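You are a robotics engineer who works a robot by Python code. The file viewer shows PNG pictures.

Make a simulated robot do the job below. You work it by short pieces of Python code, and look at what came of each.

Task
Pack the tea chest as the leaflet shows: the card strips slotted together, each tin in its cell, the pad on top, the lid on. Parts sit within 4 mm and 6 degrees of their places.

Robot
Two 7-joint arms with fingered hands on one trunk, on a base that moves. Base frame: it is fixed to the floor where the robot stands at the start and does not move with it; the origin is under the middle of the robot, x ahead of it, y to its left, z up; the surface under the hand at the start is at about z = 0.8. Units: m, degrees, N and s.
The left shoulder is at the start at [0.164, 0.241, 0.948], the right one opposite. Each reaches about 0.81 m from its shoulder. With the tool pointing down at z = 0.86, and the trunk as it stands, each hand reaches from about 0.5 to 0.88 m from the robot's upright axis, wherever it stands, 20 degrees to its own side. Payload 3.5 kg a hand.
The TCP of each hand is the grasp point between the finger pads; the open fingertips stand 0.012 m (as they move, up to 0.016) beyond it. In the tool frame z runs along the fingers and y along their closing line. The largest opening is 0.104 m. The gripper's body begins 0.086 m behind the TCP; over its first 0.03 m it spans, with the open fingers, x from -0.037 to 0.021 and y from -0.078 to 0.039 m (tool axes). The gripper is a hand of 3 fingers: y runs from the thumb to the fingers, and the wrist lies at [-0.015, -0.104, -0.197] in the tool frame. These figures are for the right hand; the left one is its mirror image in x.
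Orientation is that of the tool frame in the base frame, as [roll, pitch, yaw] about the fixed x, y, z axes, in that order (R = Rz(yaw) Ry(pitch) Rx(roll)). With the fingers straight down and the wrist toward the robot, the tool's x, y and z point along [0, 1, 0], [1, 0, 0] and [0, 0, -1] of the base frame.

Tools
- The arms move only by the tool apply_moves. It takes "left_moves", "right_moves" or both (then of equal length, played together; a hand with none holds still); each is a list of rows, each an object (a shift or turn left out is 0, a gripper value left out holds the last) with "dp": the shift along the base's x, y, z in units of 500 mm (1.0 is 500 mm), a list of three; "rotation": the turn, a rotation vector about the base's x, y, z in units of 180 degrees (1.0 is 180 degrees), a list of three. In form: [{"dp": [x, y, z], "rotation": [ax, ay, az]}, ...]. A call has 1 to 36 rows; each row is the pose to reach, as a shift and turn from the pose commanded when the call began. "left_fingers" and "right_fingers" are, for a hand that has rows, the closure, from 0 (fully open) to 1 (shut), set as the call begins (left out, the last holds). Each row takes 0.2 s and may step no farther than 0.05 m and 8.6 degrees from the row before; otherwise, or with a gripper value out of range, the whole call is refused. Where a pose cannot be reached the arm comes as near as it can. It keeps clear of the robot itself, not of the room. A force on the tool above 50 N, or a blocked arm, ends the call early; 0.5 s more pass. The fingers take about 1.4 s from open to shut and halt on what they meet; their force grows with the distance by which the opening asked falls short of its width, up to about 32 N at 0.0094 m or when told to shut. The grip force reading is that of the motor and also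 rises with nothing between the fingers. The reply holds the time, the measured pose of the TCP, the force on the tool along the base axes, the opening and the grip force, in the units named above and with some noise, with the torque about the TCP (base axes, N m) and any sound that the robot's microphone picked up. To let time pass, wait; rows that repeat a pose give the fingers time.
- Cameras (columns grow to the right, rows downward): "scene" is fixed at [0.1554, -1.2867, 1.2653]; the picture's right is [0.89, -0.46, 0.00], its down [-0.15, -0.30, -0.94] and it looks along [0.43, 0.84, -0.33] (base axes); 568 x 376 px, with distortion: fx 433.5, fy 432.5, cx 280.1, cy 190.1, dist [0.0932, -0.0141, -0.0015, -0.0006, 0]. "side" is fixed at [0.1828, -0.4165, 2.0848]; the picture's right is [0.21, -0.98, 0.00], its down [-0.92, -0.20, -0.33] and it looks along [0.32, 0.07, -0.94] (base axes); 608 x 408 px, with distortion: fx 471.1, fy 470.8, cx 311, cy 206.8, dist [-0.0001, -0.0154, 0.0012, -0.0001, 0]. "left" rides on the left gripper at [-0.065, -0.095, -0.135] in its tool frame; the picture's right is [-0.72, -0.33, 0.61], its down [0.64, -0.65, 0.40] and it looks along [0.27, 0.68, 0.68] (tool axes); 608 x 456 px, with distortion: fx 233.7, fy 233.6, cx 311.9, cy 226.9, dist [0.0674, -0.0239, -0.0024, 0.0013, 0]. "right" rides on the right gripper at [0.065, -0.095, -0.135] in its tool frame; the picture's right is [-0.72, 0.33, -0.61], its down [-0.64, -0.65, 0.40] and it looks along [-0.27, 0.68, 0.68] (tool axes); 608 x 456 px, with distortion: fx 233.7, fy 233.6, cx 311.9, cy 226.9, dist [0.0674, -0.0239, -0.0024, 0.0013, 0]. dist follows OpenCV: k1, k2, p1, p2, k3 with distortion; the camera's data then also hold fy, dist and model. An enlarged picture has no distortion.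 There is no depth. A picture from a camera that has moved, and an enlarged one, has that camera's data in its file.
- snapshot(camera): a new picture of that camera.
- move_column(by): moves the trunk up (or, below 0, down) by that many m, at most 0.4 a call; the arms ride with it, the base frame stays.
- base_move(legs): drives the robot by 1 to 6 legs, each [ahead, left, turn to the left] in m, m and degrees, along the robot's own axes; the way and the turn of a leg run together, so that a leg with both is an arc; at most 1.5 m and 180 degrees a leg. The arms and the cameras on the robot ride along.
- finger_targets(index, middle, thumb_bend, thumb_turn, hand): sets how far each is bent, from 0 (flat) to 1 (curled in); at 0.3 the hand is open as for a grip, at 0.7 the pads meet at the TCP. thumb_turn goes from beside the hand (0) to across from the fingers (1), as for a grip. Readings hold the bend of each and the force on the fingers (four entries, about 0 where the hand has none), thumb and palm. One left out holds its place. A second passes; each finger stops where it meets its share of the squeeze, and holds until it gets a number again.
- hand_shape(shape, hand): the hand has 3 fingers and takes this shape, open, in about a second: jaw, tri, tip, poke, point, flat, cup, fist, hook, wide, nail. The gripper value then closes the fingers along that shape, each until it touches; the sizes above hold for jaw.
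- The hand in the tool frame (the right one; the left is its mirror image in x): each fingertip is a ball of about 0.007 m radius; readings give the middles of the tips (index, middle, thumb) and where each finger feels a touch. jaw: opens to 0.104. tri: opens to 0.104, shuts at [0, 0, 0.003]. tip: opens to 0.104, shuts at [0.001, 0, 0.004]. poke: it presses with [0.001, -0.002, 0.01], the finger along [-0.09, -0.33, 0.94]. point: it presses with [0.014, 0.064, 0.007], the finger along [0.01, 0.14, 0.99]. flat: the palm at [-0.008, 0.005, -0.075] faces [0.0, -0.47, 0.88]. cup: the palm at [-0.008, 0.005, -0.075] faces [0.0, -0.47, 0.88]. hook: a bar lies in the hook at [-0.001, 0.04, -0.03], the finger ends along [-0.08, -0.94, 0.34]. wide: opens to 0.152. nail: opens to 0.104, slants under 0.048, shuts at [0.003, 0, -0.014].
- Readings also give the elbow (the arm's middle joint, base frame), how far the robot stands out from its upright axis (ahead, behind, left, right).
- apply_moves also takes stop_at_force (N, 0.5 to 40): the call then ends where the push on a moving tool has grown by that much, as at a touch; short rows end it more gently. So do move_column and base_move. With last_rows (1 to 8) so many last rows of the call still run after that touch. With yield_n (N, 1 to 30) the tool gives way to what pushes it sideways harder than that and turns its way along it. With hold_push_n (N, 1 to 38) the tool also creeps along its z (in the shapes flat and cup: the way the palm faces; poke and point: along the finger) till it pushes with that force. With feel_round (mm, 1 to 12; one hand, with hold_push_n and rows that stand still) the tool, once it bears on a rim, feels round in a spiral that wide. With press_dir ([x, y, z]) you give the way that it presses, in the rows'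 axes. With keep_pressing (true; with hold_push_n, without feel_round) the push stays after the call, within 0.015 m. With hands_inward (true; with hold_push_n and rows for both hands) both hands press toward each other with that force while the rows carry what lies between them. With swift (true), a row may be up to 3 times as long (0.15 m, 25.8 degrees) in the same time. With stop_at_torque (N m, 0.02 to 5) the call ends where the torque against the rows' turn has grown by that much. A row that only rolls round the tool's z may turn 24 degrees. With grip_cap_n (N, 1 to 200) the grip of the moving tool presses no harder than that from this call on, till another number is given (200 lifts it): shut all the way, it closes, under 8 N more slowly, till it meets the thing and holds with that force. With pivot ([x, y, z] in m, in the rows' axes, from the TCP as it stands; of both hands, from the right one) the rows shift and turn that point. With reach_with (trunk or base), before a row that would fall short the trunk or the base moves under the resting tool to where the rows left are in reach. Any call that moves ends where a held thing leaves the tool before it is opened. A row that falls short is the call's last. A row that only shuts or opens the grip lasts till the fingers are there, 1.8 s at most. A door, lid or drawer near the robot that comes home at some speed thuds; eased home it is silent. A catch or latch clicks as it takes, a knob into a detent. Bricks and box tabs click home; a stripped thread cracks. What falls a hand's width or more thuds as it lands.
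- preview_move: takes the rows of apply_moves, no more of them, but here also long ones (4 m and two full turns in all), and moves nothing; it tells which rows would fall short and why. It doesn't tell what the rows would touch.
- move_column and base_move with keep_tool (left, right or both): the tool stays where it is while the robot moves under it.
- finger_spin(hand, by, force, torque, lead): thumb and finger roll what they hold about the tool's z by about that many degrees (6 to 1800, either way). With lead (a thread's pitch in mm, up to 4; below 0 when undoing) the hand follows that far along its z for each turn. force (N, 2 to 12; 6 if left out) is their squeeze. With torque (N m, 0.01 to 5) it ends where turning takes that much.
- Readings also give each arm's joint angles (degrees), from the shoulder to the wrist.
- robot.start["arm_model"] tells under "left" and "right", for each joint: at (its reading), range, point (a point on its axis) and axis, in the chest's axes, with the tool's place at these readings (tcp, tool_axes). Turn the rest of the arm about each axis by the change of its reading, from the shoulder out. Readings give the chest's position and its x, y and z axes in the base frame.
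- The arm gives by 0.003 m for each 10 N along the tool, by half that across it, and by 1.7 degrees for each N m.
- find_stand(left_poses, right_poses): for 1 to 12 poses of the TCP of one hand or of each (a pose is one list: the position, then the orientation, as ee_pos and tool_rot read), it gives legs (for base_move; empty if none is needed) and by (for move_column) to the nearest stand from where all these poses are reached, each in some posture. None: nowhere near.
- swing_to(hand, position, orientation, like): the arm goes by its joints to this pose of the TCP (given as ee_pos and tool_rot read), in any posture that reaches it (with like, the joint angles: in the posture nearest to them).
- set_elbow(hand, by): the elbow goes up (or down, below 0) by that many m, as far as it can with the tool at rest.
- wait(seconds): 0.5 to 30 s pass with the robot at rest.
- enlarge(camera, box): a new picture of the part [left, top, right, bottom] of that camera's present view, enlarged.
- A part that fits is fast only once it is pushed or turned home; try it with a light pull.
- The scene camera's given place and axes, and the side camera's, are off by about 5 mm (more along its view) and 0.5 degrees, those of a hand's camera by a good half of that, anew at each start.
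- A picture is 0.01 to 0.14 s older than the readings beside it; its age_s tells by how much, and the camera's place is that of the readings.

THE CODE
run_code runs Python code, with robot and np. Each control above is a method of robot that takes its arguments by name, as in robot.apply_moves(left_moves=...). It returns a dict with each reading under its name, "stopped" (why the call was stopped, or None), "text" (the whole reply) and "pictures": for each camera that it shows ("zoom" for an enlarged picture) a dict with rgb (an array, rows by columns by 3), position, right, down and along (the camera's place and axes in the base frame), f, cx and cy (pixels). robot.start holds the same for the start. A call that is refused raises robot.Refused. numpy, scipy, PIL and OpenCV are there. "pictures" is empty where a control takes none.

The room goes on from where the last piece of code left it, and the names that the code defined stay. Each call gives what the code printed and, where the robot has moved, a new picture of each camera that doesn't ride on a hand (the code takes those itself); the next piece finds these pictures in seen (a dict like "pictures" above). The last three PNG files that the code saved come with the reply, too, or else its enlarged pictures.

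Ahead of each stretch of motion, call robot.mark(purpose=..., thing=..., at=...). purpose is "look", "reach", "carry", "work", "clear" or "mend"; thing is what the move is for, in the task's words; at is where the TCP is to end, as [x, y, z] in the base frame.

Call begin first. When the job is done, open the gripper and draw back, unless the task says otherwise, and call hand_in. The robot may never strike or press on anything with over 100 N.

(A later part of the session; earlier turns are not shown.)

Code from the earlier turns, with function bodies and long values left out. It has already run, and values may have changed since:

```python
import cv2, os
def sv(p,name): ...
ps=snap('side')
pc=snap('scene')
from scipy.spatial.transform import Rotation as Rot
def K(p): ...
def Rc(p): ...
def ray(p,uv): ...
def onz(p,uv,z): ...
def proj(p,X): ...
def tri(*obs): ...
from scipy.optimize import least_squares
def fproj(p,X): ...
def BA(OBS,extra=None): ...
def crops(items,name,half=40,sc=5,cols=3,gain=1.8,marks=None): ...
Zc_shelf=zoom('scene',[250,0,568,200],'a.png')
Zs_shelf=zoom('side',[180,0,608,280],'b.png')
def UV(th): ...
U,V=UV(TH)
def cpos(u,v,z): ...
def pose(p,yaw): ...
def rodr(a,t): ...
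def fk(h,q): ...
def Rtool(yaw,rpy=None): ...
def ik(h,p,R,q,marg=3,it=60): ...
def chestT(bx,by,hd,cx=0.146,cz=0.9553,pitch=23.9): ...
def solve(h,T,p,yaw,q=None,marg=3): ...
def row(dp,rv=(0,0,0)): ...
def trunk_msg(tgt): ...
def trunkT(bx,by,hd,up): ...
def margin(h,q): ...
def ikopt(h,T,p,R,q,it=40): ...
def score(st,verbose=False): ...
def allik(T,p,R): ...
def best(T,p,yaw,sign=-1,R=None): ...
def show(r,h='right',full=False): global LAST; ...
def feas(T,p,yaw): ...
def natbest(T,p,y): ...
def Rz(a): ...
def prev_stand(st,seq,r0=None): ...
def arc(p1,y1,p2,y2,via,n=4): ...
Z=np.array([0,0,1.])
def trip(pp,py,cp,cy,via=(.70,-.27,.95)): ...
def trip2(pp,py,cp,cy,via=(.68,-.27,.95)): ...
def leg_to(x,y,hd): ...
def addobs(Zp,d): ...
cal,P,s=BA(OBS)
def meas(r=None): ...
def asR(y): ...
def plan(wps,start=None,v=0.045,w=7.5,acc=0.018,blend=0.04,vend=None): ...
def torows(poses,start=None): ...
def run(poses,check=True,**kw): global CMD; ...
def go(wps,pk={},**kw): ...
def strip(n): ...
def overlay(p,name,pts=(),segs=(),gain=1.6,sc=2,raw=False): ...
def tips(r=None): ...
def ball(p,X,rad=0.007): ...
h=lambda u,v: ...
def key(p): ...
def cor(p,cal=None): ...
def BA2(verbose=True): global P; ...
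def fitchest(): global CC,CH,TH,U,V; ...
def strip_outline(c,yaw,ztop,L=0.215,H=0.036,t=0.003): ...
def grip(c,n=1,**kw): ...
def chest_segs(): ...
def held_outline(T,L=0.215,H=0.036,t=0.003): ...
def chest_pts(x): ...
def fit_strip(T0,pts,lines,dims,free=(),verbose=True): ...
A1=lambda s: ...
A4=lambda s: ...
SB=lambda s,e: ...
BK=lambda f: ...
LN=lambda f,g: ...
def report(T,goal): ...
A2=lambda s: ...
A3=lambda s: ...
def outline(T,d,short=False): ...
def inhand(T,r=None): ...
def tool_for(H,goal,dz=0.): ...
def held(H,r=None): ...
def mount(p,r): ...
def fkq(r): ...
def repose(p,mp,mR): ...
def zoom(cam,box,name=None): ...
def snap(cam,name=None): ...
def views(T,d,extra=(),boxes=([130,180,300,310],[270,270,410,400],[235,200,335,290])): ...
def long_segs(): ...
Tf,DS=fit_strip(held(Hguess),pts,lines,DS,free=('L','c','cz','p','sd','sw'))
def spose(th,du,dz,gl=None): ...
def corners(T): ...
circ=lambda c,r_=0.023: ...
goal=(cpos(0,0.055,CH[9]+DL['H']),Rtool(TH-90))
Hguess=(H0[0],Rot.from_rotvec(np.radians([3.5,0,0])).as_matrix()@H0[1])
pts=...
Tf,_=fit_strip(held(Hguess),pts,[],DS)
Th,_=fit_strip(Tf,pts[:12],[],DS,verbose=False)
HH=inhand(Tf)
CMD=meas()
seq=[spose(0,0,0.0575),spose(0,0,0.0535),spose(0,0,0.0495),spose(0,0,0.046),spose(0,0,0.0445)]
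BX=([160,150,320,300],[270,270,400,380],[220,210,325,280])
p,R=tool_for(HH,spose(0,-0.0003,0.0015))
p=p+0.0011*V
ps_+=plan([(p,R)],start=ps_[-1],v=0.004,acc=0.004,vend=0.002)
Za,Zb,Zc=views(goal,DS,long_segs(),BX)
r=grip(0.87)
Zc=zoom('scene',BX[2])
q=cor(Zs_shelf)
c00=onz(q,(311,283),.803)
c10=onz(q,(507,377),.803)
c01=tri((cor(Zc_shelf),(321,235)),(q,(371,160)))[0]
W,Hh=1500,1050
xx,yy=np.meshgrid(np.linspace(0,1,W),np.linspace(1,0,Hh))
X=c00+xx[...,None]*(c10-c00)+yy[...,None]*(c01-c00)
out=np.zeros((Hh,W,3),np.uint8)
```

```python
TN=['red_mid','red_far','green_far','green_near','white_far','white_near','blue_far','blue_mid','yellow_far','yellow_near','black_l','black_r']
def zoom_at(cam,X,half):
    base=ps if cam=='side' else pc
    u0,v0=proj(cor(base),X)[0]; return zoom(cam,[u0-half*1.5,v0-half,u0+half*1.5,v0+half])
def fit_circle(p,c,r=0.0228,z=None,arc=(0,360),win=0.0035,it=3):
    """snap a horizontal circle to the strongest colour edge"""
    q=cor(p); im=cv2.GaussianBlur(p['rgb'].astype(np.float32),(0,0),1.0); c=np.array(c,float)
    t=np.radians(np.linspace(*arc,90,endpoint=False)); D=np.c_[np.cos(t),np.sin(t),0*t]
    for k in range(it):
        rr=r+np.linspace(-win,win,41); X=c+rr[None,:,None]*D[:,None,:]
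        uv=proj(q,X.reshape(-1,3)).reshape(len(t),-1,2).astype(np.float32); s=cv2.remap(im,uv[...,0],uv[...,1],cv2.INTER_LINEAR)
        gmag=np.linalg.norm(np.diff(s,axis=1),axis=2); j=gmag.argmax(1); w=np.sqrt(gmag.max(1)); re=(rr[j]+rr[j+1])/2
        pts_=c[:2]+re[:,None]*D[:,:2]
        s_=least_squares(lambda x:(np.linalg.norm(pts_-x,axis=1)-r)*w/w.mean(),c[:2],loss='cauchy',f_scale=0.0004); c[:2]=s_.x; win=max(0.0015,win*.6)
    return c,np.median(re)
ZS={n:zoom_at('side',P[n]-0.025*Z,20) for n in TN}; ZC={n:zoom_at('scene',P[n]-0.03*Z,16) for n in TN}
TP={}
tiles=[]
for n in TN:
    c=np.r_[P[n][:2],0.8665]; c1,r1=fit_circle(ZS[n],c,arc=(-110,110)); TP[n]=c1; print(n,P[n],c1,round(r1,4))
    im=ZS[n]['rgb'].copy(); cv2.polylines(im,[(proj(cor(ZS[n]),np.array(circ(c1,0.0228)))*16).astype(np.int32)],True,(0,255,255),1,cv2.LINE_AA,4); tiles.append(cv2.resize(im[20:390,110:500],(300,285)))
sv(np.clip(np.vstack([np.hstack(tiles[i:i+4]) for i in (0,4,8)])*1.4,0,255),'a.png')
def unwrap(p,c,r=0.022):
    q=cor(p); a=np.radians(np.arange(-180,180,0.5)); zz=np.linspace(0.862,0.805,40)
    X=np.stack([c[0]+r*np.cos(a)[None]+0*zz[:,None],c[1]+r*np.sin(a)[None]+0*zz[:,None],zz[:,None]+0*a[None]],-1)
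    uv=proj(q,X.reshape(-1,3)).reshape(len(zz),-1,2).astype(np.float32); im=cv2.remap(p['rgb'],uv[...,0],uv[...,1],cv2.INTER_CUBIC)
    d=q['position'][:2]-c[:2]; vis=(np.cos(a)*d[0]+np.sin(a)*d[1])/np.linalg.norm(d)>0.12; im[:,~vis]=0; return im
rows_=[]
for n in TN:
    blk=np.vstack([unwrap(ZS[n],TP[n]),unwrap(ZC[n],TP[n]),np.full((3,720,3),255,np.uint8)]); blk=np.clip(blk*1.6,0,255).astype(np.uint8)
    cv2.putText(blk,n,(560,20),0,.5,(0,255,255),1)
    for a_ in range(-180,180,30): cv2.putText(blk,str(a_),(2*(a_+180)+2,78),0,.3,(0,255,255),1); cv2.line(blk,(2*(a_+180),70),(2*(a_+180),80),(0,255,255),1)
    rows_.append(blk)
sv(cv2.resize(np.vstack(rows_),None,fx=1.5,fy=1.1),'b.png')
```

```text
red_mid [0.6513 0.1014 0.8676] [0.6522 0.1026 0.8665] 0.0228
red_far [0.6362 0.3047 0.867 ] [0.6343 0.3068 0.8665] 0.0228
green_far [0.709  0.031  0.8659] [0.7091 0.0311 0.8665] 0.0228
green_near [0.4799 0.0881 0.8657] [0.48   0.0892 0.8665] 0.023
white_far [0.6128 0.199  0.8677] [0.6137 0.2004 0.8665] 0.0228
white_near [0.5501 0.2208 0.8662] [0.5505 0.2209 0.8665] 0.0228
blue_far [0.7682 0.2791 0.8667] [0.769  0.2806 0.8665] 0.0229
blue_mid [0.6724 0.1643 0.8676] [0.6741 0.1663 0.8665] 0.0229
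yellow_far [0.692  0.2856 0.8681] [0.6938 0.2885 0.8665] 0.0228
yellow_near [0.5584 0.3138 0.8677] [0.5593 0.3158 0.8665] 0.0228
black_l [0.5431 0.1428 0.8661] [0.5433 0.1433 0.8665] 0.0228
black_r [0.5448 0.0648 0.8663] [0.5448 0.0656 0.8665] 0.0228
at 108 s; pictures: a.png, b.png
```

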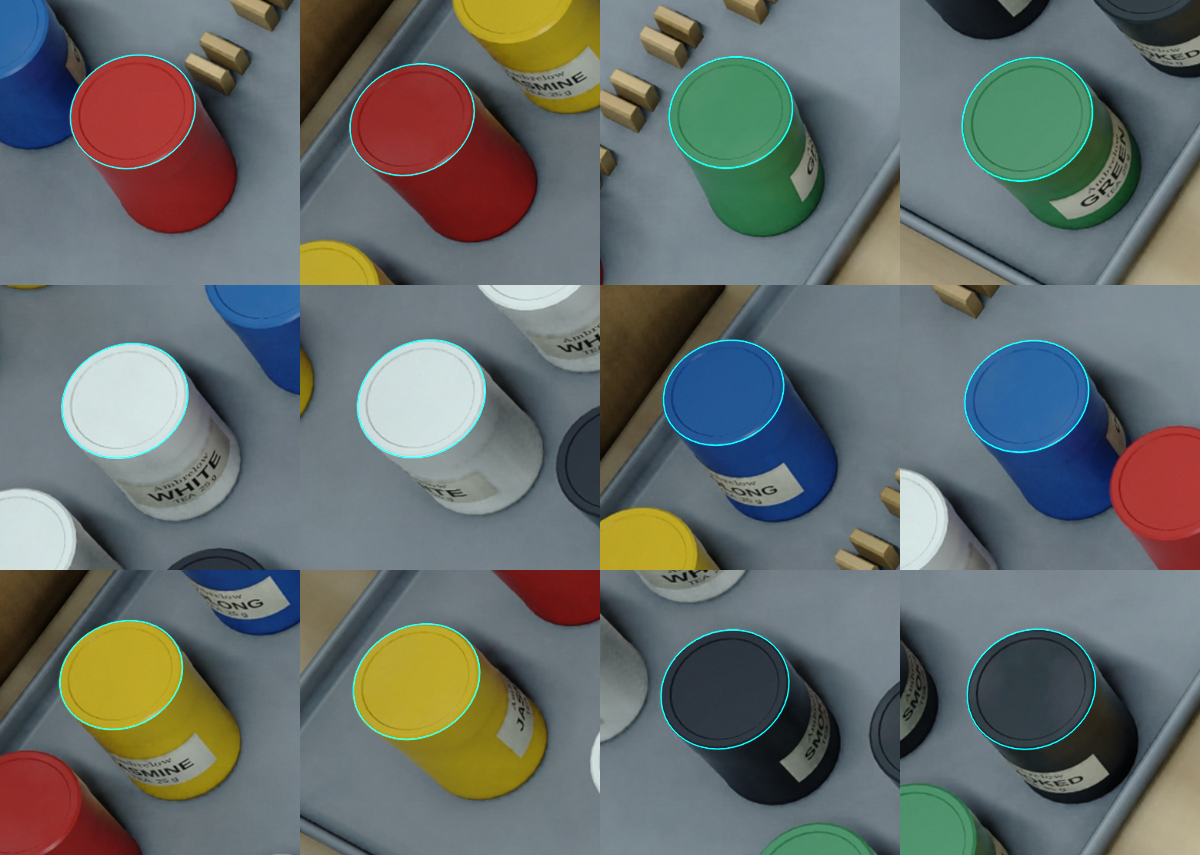

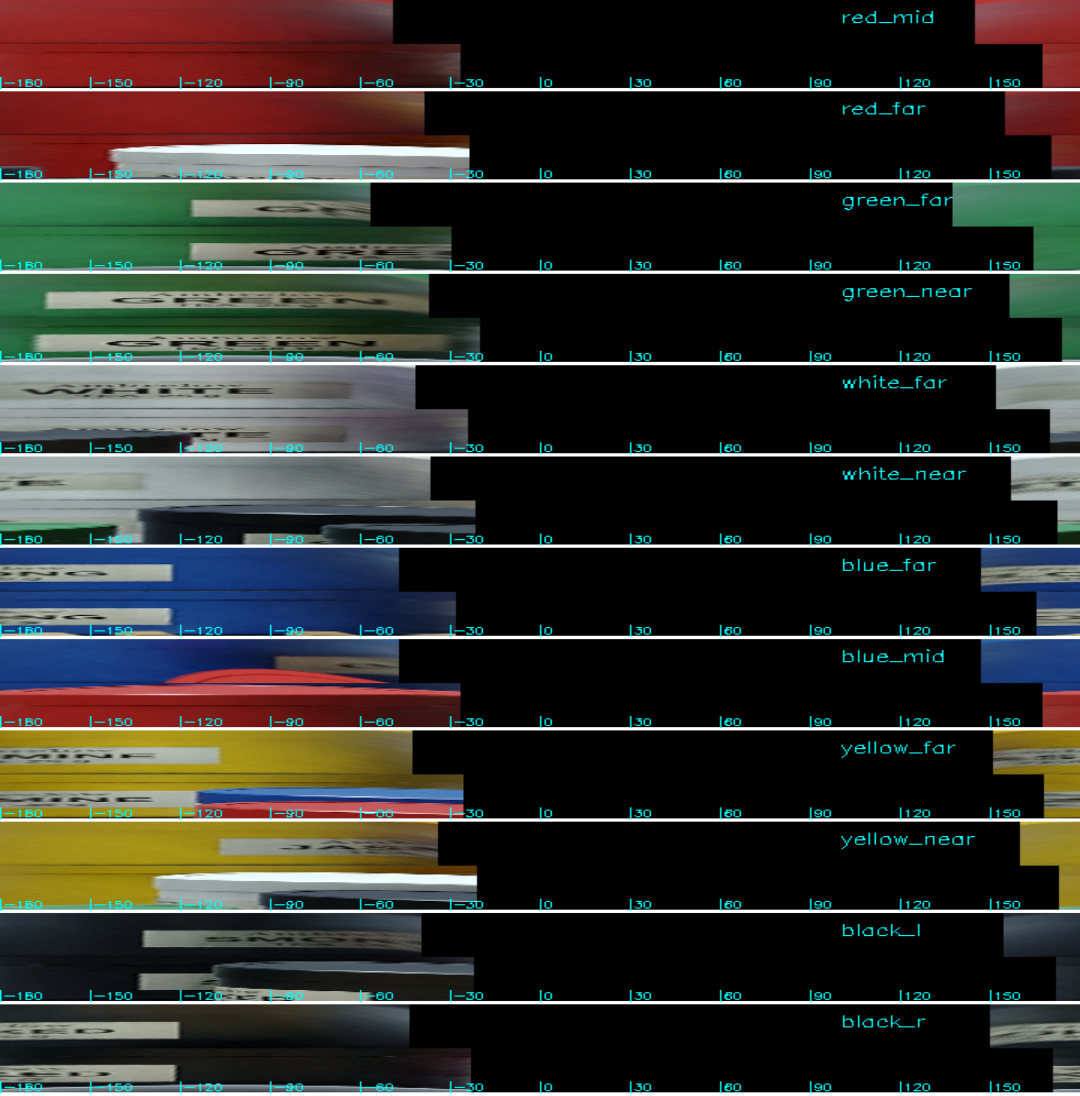

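```python
import inspect
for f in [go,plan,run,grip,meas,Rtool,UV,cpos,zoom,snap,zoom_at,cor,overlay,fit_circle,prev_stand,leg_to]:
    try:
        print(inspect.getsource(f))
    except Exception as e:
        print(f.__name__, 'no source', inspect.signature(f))
print(CMD)
print({k:np.round(v,4) for k,v in TP.items()})
```

```text
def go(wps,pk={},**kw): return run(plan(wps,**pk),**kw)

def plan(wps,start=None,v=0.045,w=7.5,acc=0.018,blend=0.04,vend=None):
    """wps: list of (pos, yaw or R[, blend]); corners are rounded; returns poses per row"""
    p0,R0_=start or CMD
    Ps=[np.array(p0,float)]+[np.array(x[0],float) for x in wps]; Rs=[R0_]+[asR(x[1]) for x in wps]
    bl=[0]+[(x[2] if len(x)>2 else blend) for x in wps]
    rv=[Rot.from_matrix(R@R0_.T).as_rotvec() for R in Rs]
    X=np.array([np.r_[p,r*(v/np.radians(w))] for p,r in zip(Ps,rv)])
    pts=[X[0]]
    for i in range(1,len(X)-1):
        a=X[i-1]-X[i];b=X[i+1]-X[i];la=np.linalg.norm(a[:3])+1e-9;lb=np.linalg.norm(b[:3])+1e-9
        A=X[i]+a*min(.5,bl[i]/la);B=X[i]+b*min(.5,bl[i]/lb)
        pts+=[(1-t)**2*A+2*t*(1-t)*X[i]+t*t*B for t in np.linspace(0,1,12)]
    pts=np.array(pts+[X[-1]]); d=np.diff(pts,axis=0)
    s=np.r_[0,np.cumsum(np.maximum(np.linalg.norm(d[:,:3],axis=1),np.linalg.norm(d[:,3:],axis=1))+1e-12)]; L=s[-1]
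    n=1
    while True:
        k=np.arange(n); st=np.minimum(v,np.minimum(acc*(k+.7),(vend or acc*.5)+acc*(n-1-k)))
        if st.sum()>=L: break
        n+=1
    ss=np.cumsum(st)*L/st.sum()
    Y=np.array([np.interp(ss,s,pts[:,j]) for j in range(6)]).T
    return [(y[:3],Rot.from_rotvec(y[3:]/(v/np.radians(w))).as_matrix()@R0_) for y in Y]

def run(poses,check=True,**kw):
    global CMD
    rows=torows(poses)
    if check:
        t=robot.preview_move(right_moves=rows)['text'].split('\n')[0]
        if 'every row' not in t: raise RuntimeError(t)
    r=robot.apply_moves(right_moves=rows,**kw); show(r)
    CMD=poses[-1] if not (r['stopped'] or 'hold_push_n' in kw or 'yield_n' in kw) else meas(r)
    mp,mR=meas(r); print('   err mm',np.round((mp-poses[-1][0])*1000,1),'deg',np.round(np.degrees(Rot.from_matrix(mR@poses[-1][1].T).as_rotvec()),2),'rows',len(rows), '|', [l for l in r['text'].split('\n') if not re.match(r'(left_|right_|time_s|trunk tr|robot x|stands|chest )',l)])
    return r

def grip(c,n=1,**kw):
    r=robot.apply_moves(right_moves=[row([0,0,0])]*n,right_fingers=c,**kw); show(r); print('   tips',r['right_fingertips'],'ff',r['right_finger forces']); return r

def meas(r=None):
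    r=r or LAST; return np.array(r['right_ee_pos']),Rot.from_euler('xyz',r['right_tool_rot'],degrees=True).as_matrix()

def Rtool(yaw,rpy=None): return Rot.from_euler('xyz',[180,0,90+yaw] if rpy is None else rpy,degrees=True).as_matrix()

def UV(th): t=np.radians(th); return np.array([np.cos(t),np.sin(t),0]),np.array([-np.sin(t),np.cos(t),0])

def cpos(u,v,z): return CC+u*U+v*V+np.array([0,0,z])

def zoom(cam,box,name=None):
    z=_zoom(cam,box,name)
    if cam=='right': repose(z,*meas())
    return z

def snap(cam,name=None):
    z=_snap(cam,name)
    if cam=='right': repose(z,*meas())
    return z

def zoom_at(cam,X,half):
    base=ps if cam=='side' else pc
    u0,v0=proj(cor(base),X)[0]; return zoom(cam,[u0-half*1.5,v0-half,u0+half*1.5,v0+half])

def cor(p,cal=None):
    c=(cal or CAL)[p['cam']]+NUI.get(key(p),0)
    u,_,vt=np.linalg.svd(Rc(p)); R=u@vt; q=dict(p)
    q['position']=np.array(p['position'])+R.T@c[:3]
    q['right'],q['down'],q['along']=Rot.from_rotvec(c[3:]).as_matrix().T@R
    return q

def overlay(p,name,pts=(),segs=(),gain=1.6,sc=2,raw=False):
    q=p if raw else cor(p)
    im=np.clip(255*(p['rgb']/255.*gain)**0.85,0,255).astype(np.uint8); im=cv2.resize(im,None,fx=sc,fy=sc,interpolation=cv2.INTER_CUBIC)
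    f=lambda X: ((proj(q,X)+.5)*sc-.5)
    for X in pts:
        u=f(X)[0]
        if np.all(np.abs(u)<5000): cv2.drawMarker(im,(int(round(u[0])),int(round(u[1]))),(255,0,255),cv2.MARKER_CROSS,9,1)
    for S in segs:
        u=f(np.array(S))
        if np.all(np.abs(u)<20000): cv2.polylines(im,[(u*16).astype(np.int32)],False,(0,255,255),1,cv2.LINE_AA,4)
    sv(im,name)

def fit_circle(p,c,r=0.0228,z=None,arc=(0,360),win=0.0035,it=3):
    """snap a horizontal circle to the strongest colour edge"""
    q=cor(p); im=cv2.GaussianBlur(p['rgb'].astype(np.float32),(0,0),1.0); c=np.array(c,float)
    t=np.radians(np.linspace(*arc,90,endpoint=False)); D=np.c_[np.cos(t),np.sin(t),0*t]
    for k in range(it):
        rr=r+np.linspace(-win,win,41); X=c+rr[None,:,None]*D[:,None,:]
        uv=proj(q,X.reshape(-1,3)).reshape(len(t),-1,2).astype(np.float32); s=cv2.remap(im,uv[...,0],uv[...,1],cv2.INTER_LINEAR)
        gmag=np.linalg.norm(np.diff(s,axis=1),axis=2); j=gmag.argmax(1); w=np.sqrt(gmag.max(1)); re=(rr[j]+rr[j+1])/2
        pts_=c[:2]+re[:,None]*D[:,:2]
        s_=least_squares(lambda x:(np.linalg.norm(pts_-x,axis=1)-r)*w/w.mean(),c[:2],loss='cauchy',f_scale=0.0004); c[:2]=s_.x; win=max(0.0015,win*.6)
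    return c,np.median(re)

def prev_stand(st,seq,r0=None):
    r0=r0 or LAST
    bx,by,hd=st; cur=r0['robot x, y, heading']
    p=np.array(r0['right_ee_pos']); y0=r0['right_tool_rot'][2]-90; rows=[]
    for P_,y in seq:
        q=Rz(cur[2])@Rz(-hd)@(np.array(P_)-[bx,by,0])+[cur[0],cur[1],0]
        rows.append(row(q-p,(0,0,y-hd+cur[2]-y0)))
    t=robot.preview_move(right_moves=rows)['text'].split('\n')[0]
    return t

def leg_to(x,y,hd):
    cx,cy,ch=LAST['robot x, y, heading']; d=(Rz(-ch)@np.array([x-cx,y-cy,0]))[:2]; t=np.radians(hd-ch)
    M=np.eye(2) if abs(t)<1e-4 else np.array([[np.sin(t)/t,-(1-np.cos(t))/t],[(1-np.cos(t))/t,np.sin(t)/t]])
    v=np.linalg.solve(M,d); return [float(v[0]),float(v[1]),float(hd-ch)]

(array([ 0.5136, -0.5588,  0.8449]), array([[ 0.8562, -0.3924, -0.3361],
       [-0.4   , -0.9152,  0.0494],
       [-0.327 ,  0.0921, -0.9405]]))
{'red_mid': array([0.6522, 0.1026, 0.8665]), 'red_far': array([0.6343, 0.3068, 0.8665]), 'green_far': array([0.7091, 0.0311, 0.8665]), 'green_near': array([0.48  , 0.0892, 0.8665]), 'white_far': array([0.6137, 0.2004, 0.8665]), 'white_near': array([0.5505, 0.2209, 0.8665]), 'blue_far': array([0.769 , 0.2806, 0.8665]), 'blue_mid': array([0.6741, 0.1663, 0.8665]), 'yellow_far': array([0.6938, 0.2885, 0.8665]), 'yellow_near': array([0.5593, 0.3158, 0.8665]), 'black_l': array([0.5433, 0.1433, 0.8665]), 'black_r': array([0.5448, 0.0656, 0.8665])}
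at 108 s; pictures: none, as the robot has not moved
```

```python
ps_=snap('side','a_side'); pc_=snap('scene','a_scene')
z=zoom('side',[60,130,290,300],'a_tins')
print(LAST['text'][:1500])
```

```text
Traceback (most recent call last):
  File "code82", line 2, in <module>
    ps_=snap('side','a_side'); pc_=snap('scene','a_scene')
  File "code45", line 19, in snap
    z=_snap(cam,name)
  File "code10", line 24, in snap
    if name: sv(p,name)
             ~~^^^^^^^^
  File "code1", line 6, in sv
    Image.fromarray(np.asarray(a).astype(np.uint8)).save(name)
    ~~~~~~~~~~~~~~~~~~~~~~~~~~~~~~~~~~~~~~~~~~~~~~~~~~~~^^^^^^
ValueError: unknown file extension:
at 108 s; pictures: none, as the robot has not moved
```

```python
ps_=snap('side','a_side.png'); pc_=snap('scene','a_scene.png')
z=zoom('side',[60,130,290,300],'a_tins.png')
print(LAST['text'][:1500])
```

```text
time_s: 107.5
left_ee_pos: [0.5176, 0.3409, 1.507]
left_tool_rot: [170.9, 0.1, 108.2]
left_ft_force: [-0.3, 0.7, 0.6]
left_mean force: [0.04, 0.06, 0.13]
left_torque: [0.0, 0.03, 0.0]
left_grip_width: 0.1037
left_finger_force: 0.1
left_shape: jaw
left_bend: [0.3, 0.3, 0.3, 0.97]
left_finger forces: [0.1, 0.0, 0.1, 0.1, 0.0, 0.0]
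left_fingertips: [[-0.006, 0.0583, 0.0041], [0.0113, 0.059, 0.0039], [0.0001, -0.0593, 0.0025]]
left_joint angles: [158.0, -4.1, -60.1, 20.2, 66.9, -112.0, 23.5]
left_elbow: [0.2611, 0.3535, 1.4339]
right_ee_pos: [0.5148, -0.56, 0.8469]
right_tool_rot: [174.3, 18.8, -25.1]
right_ft_force: [-0.2, 0.1, 0.0]
right_mean force: [-0.63, 0.11, 0.5]
right_torque: [0.04, 0.0, 0.0]
right_grip_width: 0.0159
right_finger_force: 0.1
right_shape: jaw
right_bend: [0.64, 0.65, 0.64, 1.0]
right_finger forces: [0.0, 0.0, 0.0, 0.1, 0.0, 0.0]
right_fingertips: [[0.0065, 0.016, 0.0041], [-0.0098, 0.0136, 0.0047], [-0.0003, -0.014, 0.0034]]
right_joint angles: [105.3, 90.5, -130.0, 62.7, 68.5, -88.5, 104.5]
right_elbow: [0.3725, -0.3791, 1.1548]
right joints allow a turn about the tool's z of: [30.0, -130.0]
trunk travel left (down, up): [-0.27, 0.484]
robot x, y, heading: [0.1171, 0.1029, 18.0]
stands out: [0.528, 0.24, 0.3, 0.81]
chest position: [0.1684, 0.1219, 1.1758]
chest axes: [[0.9392, 0.3076, -0.1525], [-0.3113, 0.9503, 0.0], [0.1449, 0.0475, 0.9883]]
at 108 s; pictures: a_side.png, a_scene.png, a_tins.png
```

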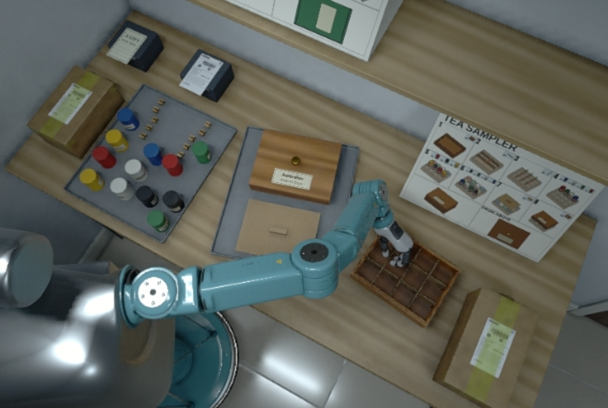

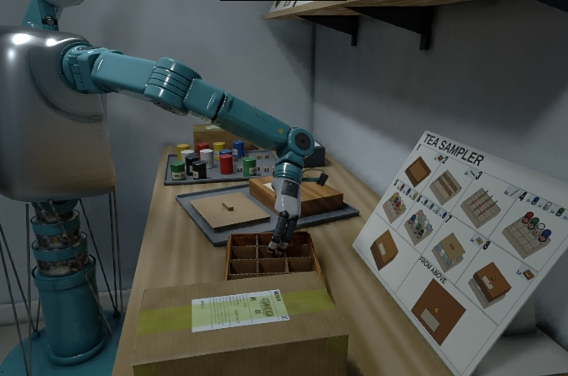

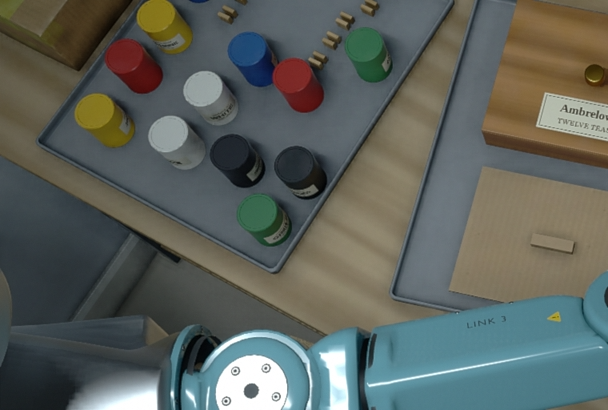

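```python
z=zoom('scene',[480,180,568,270],'b1.png')
z=zoom('scene',[365,170,460,260],'b2.png')
z=zoom('side',[410,140,600,260],'b3.png')
```

```text
at 108 s; pictures: b1.png, b2.png, b3.png
```

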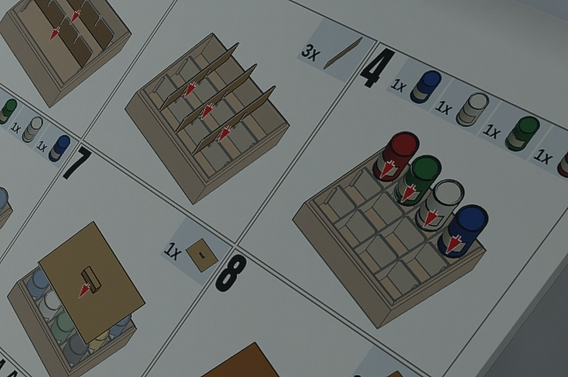

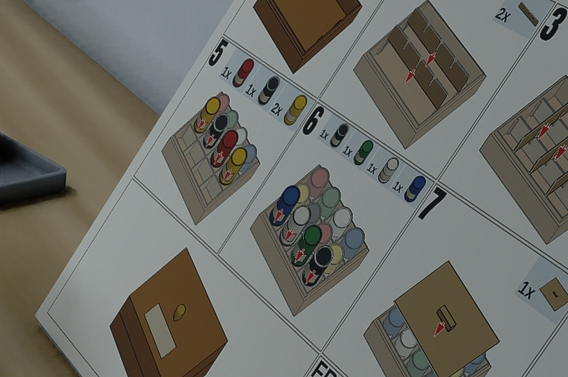

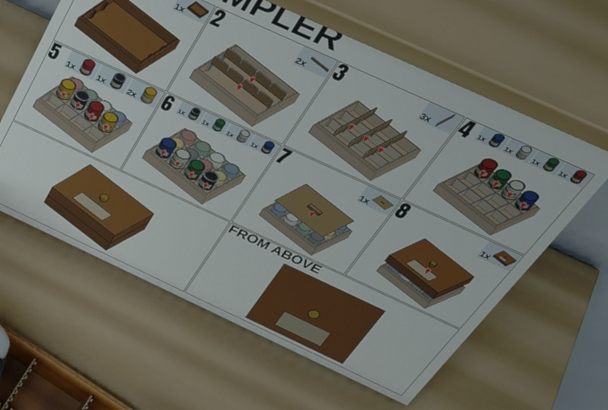

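```python
def fing_pts(w):
    h_=w/2+.007; out=[]
    for x,sg,sl in [(.006,1,38),(-.011,1,38),(0,-1,16)]:
        for s in np.linspace(0,.03,11):
            out.append([x,sg*(h_+s*np.sin(np.radians(sl))),.0035-s*np.cos(np.radians(sl))])
    return np.array(out)
def clear_tins(tcp,yaw,w,others,ztop):
    X=tcp+fing_pts(w)@Rtool(yaw).T; m=1
    for c in others:
        dr=np.linalg.norm(X[:,:2]-c[:2],axis=1)-.0228; dz=X[:,2]-ztop
        d=np.where(dz<0,dr,np.hypot(np.maximum(dr,0),dz))-.008
        m=min(m,d.min())
    return m
order=['red_mid','green_far','white_far','blue_far','yellow_far','black_l','red_far','yellow_near','blue_mid','white_near','green_near','black_r']
left=dict(TP)
ys=list(range(-60,81,10)); print(' '*12,*[f'{y:4d}' for y in ys])
for k in order:
    c=left.pop(k)
    print(f'{k:12s}',*[f'{min(99,1000*clear_tins(c+[0,0,-.005],y,.060,list(left.values()),.8665)):4.0f}' for y in ys])
```

```text
              -60  -50  -40  -30  -20  -10    0   10   20   30   40   50   60   70   80
red_mid        11   12   11   12   17   23   29   22   16    8    1   -5   -7   -7   -7
green_far      69   72   78   84   91   94   95   98   99   98   90   81   73   65   59
white_far       2   -3   -6   -5   -6   -6   -3    4   11   18   19   21   24   26   26
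blue_far       31   24   17   12    7    5    5    8   13   18   25   32   39   45   50
yellow_far     12    5   -1   -5   -8   -7   -4    2    8   15   22   28   34   38   32
black_l         4   10   17   25   31   35   28   22   17   13   12   12    5    2    1
red_far        30   23   17   11    7    5    5    8   13   19   26   32   39   45   50
yellow_near    22   29   37   45   51   58   65   62   55   48   42   35   30   26   24
blue_mid       74   68   65   62   62   64   67   72   78   85   90   91   94   99   94
white_near     75   81   89   98   99   99   99   97   91   85   80   77   76   76   79
green_near      8    1   -4   -6   -5   -7   -6   -3    4   11   18   25   31   38   42
black_r        99   99   99   99   99   99   99   99   99   99   99   99   99   99   99
at 108 s; pictures: none, as the robot has not moved
```

```python
def pv(wps,start=None):
    p0,R0_=CMD
    poses=[(np.array(p,float),asR(y)) for p,y in wps]
    t=robot.preview_move(right_moves=torows(poses))['text']
    return t
p0,R0=CMD
ys=list(range(-40,71,10)); print(' '*12,*[f'{y:4d}' for y in ys])
REACH={}
for k,c in TP.items():
    o=[]
    for y in ys:
        g=c+[0,0,-.005]
        t=pv([(p0+.08*Z,-90),([.66,-.27,.96],(y-90)/2),(g+.09*Z,y),(g,y),(g+.09*Z,y)]).split('\n')[0]
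        ok='every row' in t; REACH[k,y]=ok
        o.append('  ok' if ok else '  --')
    print(f'{k:12s}',*o)
ysp=list(range(-130,-9,10)); print(' '*12,*[f'{y:4d}' for y in ysp])
for u in (.055,0,-.055):
    for v in (.0825,-.0825):
        o=[]
        for y in ysp:
            g=cpos(u,v,.8666)
            t=pv([(p0+.08*Z,-90),(g+.08*Z,y),(g,y)]).split('\n')[0]
            o.append('  ok' if 'every row' in t else '  --')
        print(f'{u:6.3f}{v:6.3f}',*o)
```

```text
-40  -30  -20  -10    0   10   20   30   40   50   60   70
red_mid        ok   ok   ok   ok   ok   ok   ok   ok   ok   ok   ok   --
red_far        ok   ok   ok   ok   ok   ok   ok   ok   ok   ok   ok   --
green_far      ok   ok   ok   ok   ok   ok   ok   ok   ok   ok   ok   --
green_near     --   --   --   --   --   --   --   --   --   --   --   --
white_far      ok   ok   ok   ok   ok   ok   ok   ok   ok   ok   ok   --
white_near     ok   ok   ok   ok   ok   ok   ok   ok   ok   ok   ok   --
blue_far       --   --   ok   ok   ok   ok   ok   ok   ok   ok   ok   --
blue_mid       ok   ok   ok   ok   ok   ok   ok   ok   ok   ok   ok   --
yellow_far     ok   ok   ok   ok   ok   ok   ok   ok   ok   ok   ok   --
yellow_near    ok   ok   ok   ok   ok   ok   ok   ok   ok   ok   ok   --
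black_l        ok   ok   ok   ok   ok   ok   ok   ok   ok   ok   ok   --
black_r        ok   ok   ok   ok   --   --   --   --   --   ok   ok   --
             -130 -120 -110 -100  -90  -80  -70  -60  -50  -40  -30  -20  -10
 0.055 0.083   ok   ok   ok   ok   ok   ok   ok   ok   ok   ok   ok   ok   ok
 0.055-0.083   --   --   ok   ok   ok   ok   ok   ok   ok   ok   --   --   --
 0.000 0.083   ok   ok   ok   ok   ok   ok   ok   ok   ok   ok   ok   ok   ok
 0.000-0.083   ok   ok   ok   ok   ok   ok   ok   ok   ok   ok   ok   ok   --
-0.055 0.083   ok   ok   ok   ok   ok   ok   ok   ok   ok   ok   ok   ok   ok
-0.055-0.083   ok   ok   ok   ok   ok   ok   ok   ok   ok   ok   ok   ok   ok
at 108 s; pictures: scene, side
```

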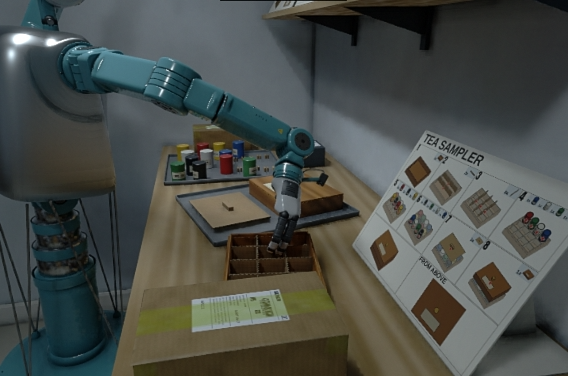

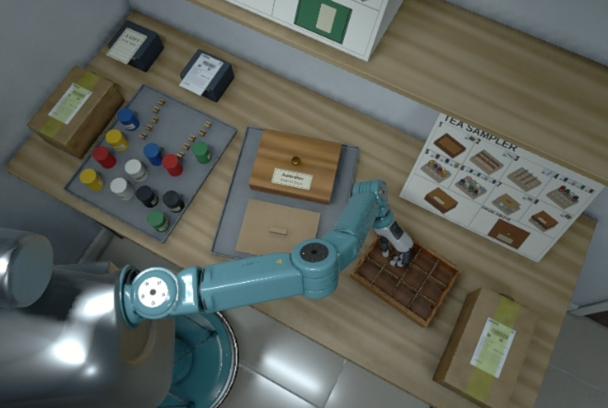

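```python
GZ=-.005   # TCP relative to the tin's top
def wclos(w): return float(1-w/.104)
p0,R0=CMD
g=TP['red_mid']+[0,0,GZ]; yg=0
xo=Rtool(yg)@np.array([.0025,-.001,0]); g=g+xo
robot.mark(purpose='reach',thing='red tin',at=[float(x) for x in g])
r=go([(p0+.028*Z,R0,.005),(p0+.09*Z,-100,.04),([.66,-.26,.945],-50,.25),(g+.08*Z,yg,.04),(g+.024*Z,yg)],pk=dict(acc=.012),right_fingers=wclos(.062),grip_cap_n=15)
ph=snap('right')
overlay(ph,'c1.png',pts=list(TP.values()),segs=[circ(c,.0228) for c in TP.values()])
```

```text
t 112.7 stop: None | pos [0.6508, 0.104, 0.8889] rot [179.8, 0.0, 89.6] F [-0.2, 0.3, -0.2] w 0.0603 gf 0.0 q [98, 38, -107, 117, 44, -82, 106]
   err mm [-0.4 -1.1  3.4] deg [-0.  -0.2 -0.4] rows 24 | ["right joints allow a turn about the tool's z of: [90.0, -60.0]"]
at 113 s; pictures: scene, side, c1.png
```

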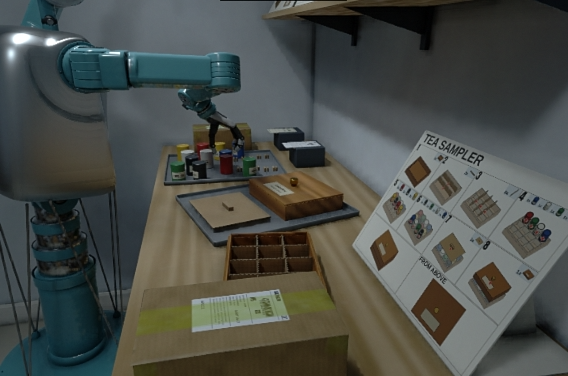

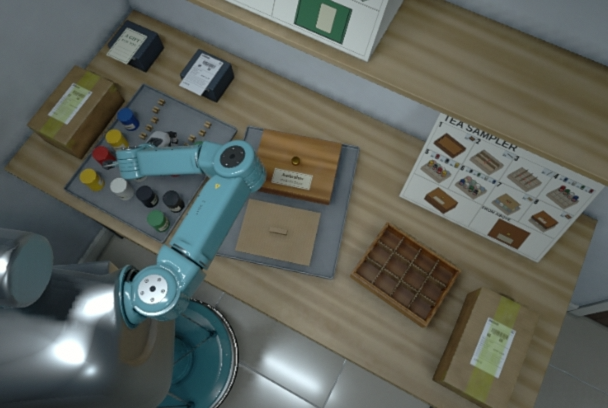

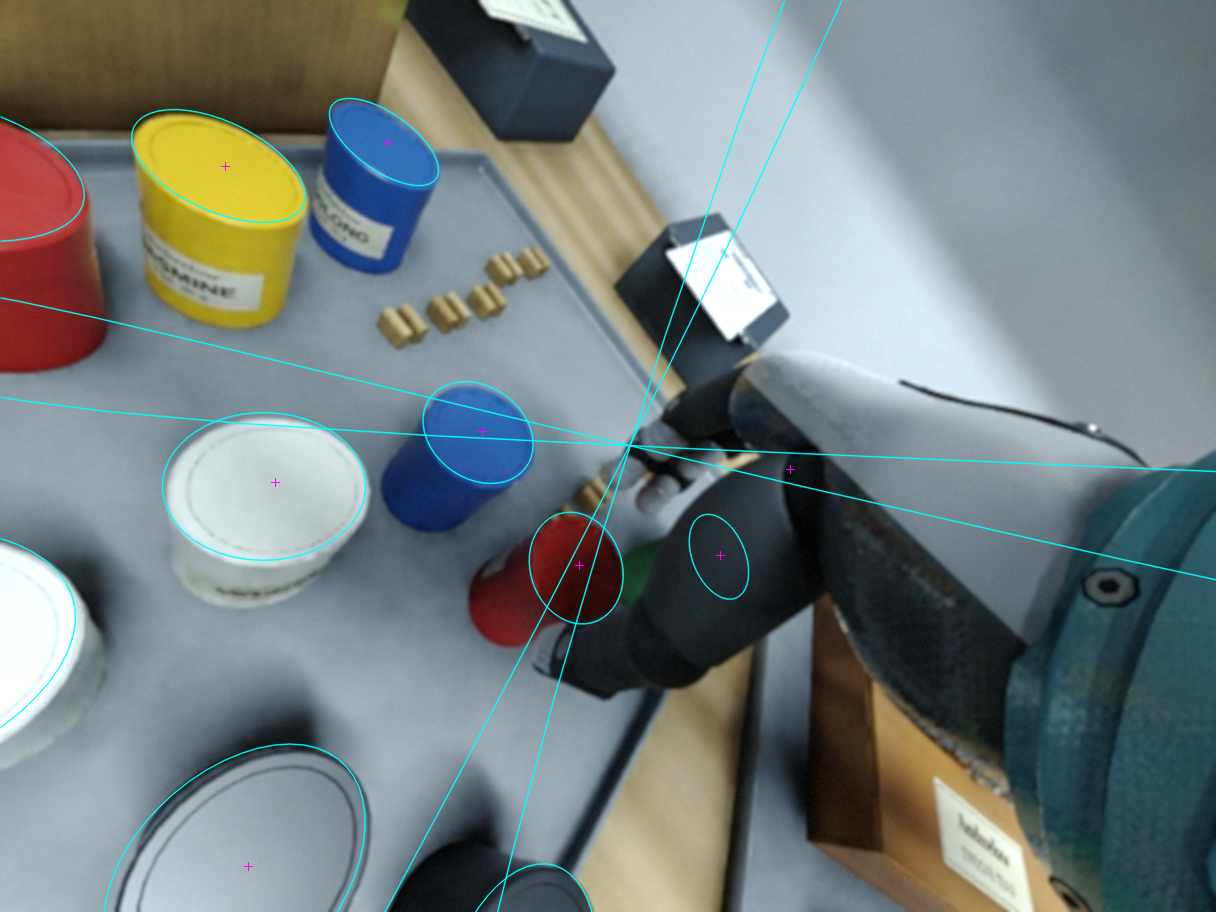

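```python
CMD=(CMD[0]+np.array([.0004,-.0011,.0025]),CMD[1])
zc=zoom('side',[345,215,470,332]); overlay(zc,'c2.png',segs=chest_segs(),sc=2)
r=go([(g,yg)],pk=dict(acc=.008),stop_at_force=5)
robot.mark(purpose='reach',thing='red tin',at=[float(x) for x in g])
r=grip(.75,n=3,grip_cap_n=15)
zh=zoom_at('side',TP['red_mid'],40)
ph=snap('right')
def near_zoom(name,X,half=70,segs=(),pts=()):
    q=snap('right'); u0,v0=proj(cor(q),X)[0]
    z=zoom('right',[u0-half*4/3,v0-half,u0+half*4/3,v0+half]); overlay(z,name,segs=segs,pts=pts,sc=1.5,gain=1.3); return z
zh=near_zoom('c3.png',TP['red_mid'],segs=[circ(TP['red_mid'],.0228)])
```

```text
t 114.2 stop: None | pos [0.65, 0.1062, 0.863] rot [179.8, -0.1, 89.6] F [0.2, -0.1, -0.1] w 0.0603 gf 0.1 q [96, 37, -110, 115, 41, -81, 108]
   err mm [-1.2  1.1  1.5] deg [ 0.1 -0.2 -0.4] rows 4 | ["right joints allow a turn about the tool's z of: [90.0, -60.0]"]
t 115.7 stop: None | pos [0.6501, 0.106, 0.8631] rot [179.7, -0.1, 89.6] F [0.1, -0.1, -0.2] w 0.0376 gf 10.8 q [96, 37, -110, 115, 41, -81, 108]
   tips [[0.0062, 0.0247, 0.0044], [-0.0123, 0.0275, 0.0041], [0.0004, -0.0276, 0.003]] ff [5.9, 3.9, 0.1, 0.0, 9.6, 0.0]
at 116 s; pictures: scene, side, c2.png, c3.png
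```

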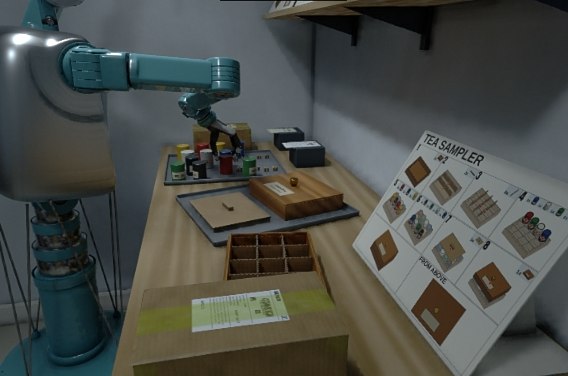

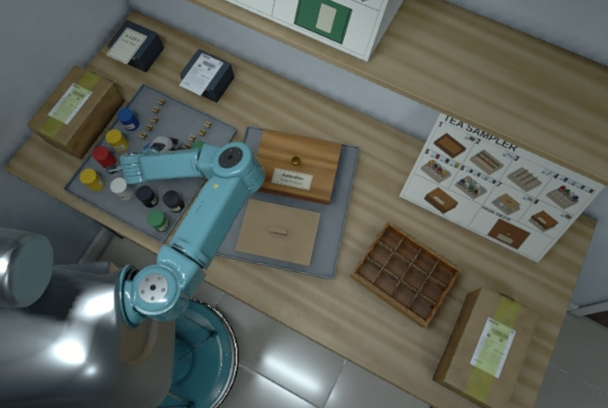

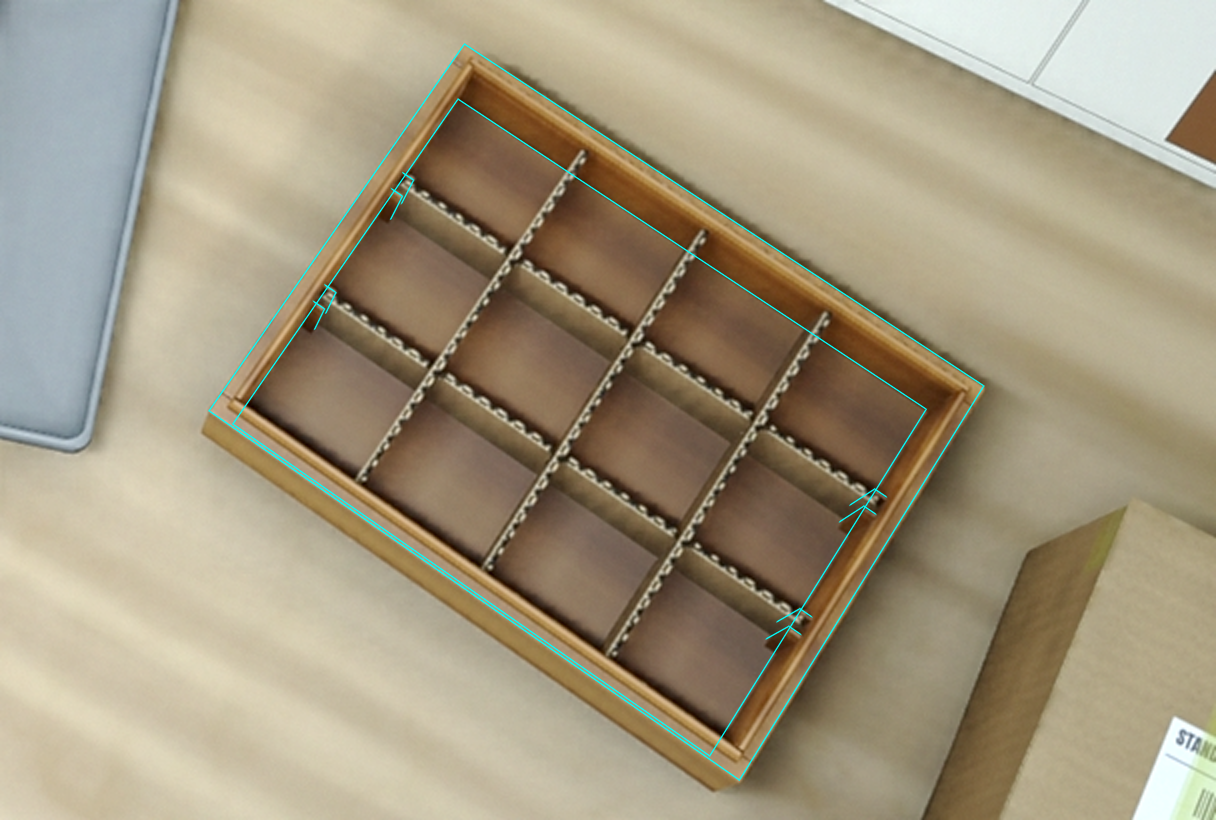

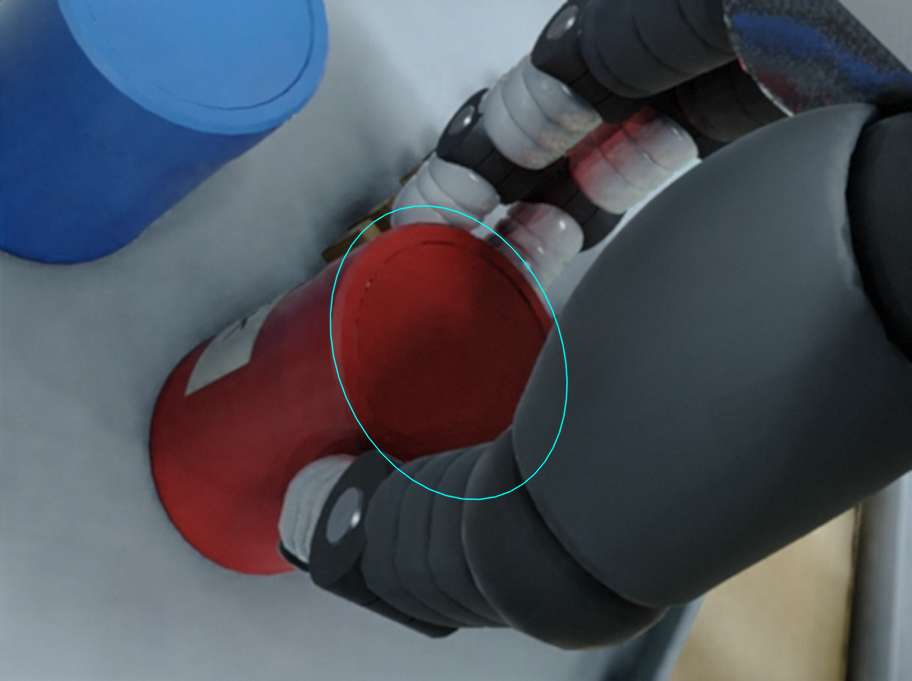

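```python
def tin_contour(q,top,ax,r=.0225,H=.062,n=72):
    """3D points on visible outline; returns dict of arrays + outward offsets"""
    ax=ax/np.linalg.norm(ax); cam=np.array(q['position'])
    d=cam-top; e1=d-ax*(d@ax); D=np.linalg.norm(e1); e1/=D; e2=np.cross(ax,e1)
    t0=np.arccos(min(.999,r/D))
    f=lambda t,h_: top+np.outer(np.cos(t),e1)*r+np.outer(np.sin(t),e2)*r-np.outer(np.ones_like(t)*h_,ax)
    tt=np.linspace(0,2*np.pi,n); tb=np.linspace(-t0,t0,n//2); hh=np.linspace(0,H,n//3)
    return [f(tt,0),f(tb,H),f(np.full_like(hh,t0),hh),f(np.full_like(hh,-t0),hh)]
def fit_tin(p,top,ax=(0,0,1),r=.0225,H=.062,mask=None,wins=(14,8,5,3),fixz=None,fitr=False,pri=.02):
    q=cor(p); im=cv2.GaussianBlur(p['rgb'].astype(np.float32),(0,0),1.0); im=np.sqrt(im+4)*10
    x=np.r_[top,ax[0]/ax[2],ax[1]/ax[2],r]; x0=x.copy()
    def uvs(x): return [proj(q,c) for c in tin_contour(q,x[:3],np.r_[x[3:5],1],x[5],H)]
    for w in wins:
        Us=uvs(x); N=[]
        for u in Us:
            t=np.gradient(u,axis=0); t/=np.linalg.norm(t,axis=1)[:,None]+1e-9; N.append(np.c_[t[:,1],-t[:,0]])
        u=np.vstack(Us); N=np.vstack(N); s=np.linspace(-w,w,int(4*w)+1)
        S=(u[:,None,:]+s[None,:,None]*N[:,None,:]).astype(np.float32); c=cv2.remap(im,S[...,0],S[...,1],cv2.INTER_LINEAR)
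        gm=np.linalg.norm(np.diff(c,axis=1),axis=2); j=gm.argmax(1); e=u+((s[j]+s[j+1])/2)[:,None]*N
        ok=(gm.max(1)>.6)&(j>0)&(j<len(s)-2)&(u[:,0]>2)&(u[:,1]>2)&(u[:,0]<im.shape[1]-3)&(u[:,1]<im.shape[0]-3)
        if mask is not None: ok&=mask[np.clip(u[:,1].astype(int),0,im.shape[0]-1),np.clip(u[:,0].astype(int),0,im.shape[1]-1)]
        def res(x):
            rr=((np.vstack(uvs(x))-e)*N).sum(1)[ok]
            return np.r_[rr,(x[2]-x0[2])/(fixz or .003),(x[5]-x0[5])/(.002 if fitr else 1e-5),(x[3:5]-x0[3:5])/pri*.1]
        x=least_squares(res,x,loss='cauchy',f_scale=max(.8,w/5),x_scale=[1e-3]*3+[.02,.02,1e-3]).x
    return x,e[ok],np.abs(res(x)[:-4])
def thumb_mask(p):
    im=p['rgb'].astype(float); m=np.ones(im.shape[:2],np.uint8)
    q=cor(p); mp,mR=meas()
    # thumb occludes: polygon given in the reference zoom, kept as rays in the camera frame
    uv=proj(q,np.array(q['position'])+THR@np.array([q['right'],q['down'],q['along']]))
    cv2.fillPoly(m,[uv.astype(np.int32)],0); return m.astype(bool)
poly=np.array([(270,570),(272,490),(310,445),(380,440),(420,448),(500,420),(535,330),(600,220),(900,60),(911,680),(400,680)])/1.5
THR=np.c_[(poly[:,0]-zh['cx'])/zh['f'],(poly[:,1]-zh['cy'])/zh['f'],np.ones(len(poly))]*.1
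x,e,rs=fit_tin(zh,TP['red_mid']+[-.002,0,0],mask=thumb_mask(zh),fitr=True)
mp,mR=meas(); print(np.round(x,4),len(e),np.median(rs)); print('tool',np.round(mR.T@(x[:3]-mp)*1000,1),'tilt',np.degrees(x[3:5]))
overlay(zh,'d1.png',segs=tin_contour(cor(zh),x[:3],np.r_[x[3:5],1],x[5]),sc=1.5,gain=1.5)
zs=zoom_at('scene',TP['red_mid']+[0,0,-.02],22); overlay(zs,'d2.png',segs=tin_contour(cor(zs),x[:3],np.r_[x[3:5],1],x[5]),sc=1.5,gain=2)
```

```text
[ 0.652   0.1     0.8634 -0.0052  0.0092  0.0229] 92 0.3229276033587545
tool [-6.   2.  -0.3] tilt [-0.2985  0.5289]
at 116 s; pictures: d1.png, d2.png
```

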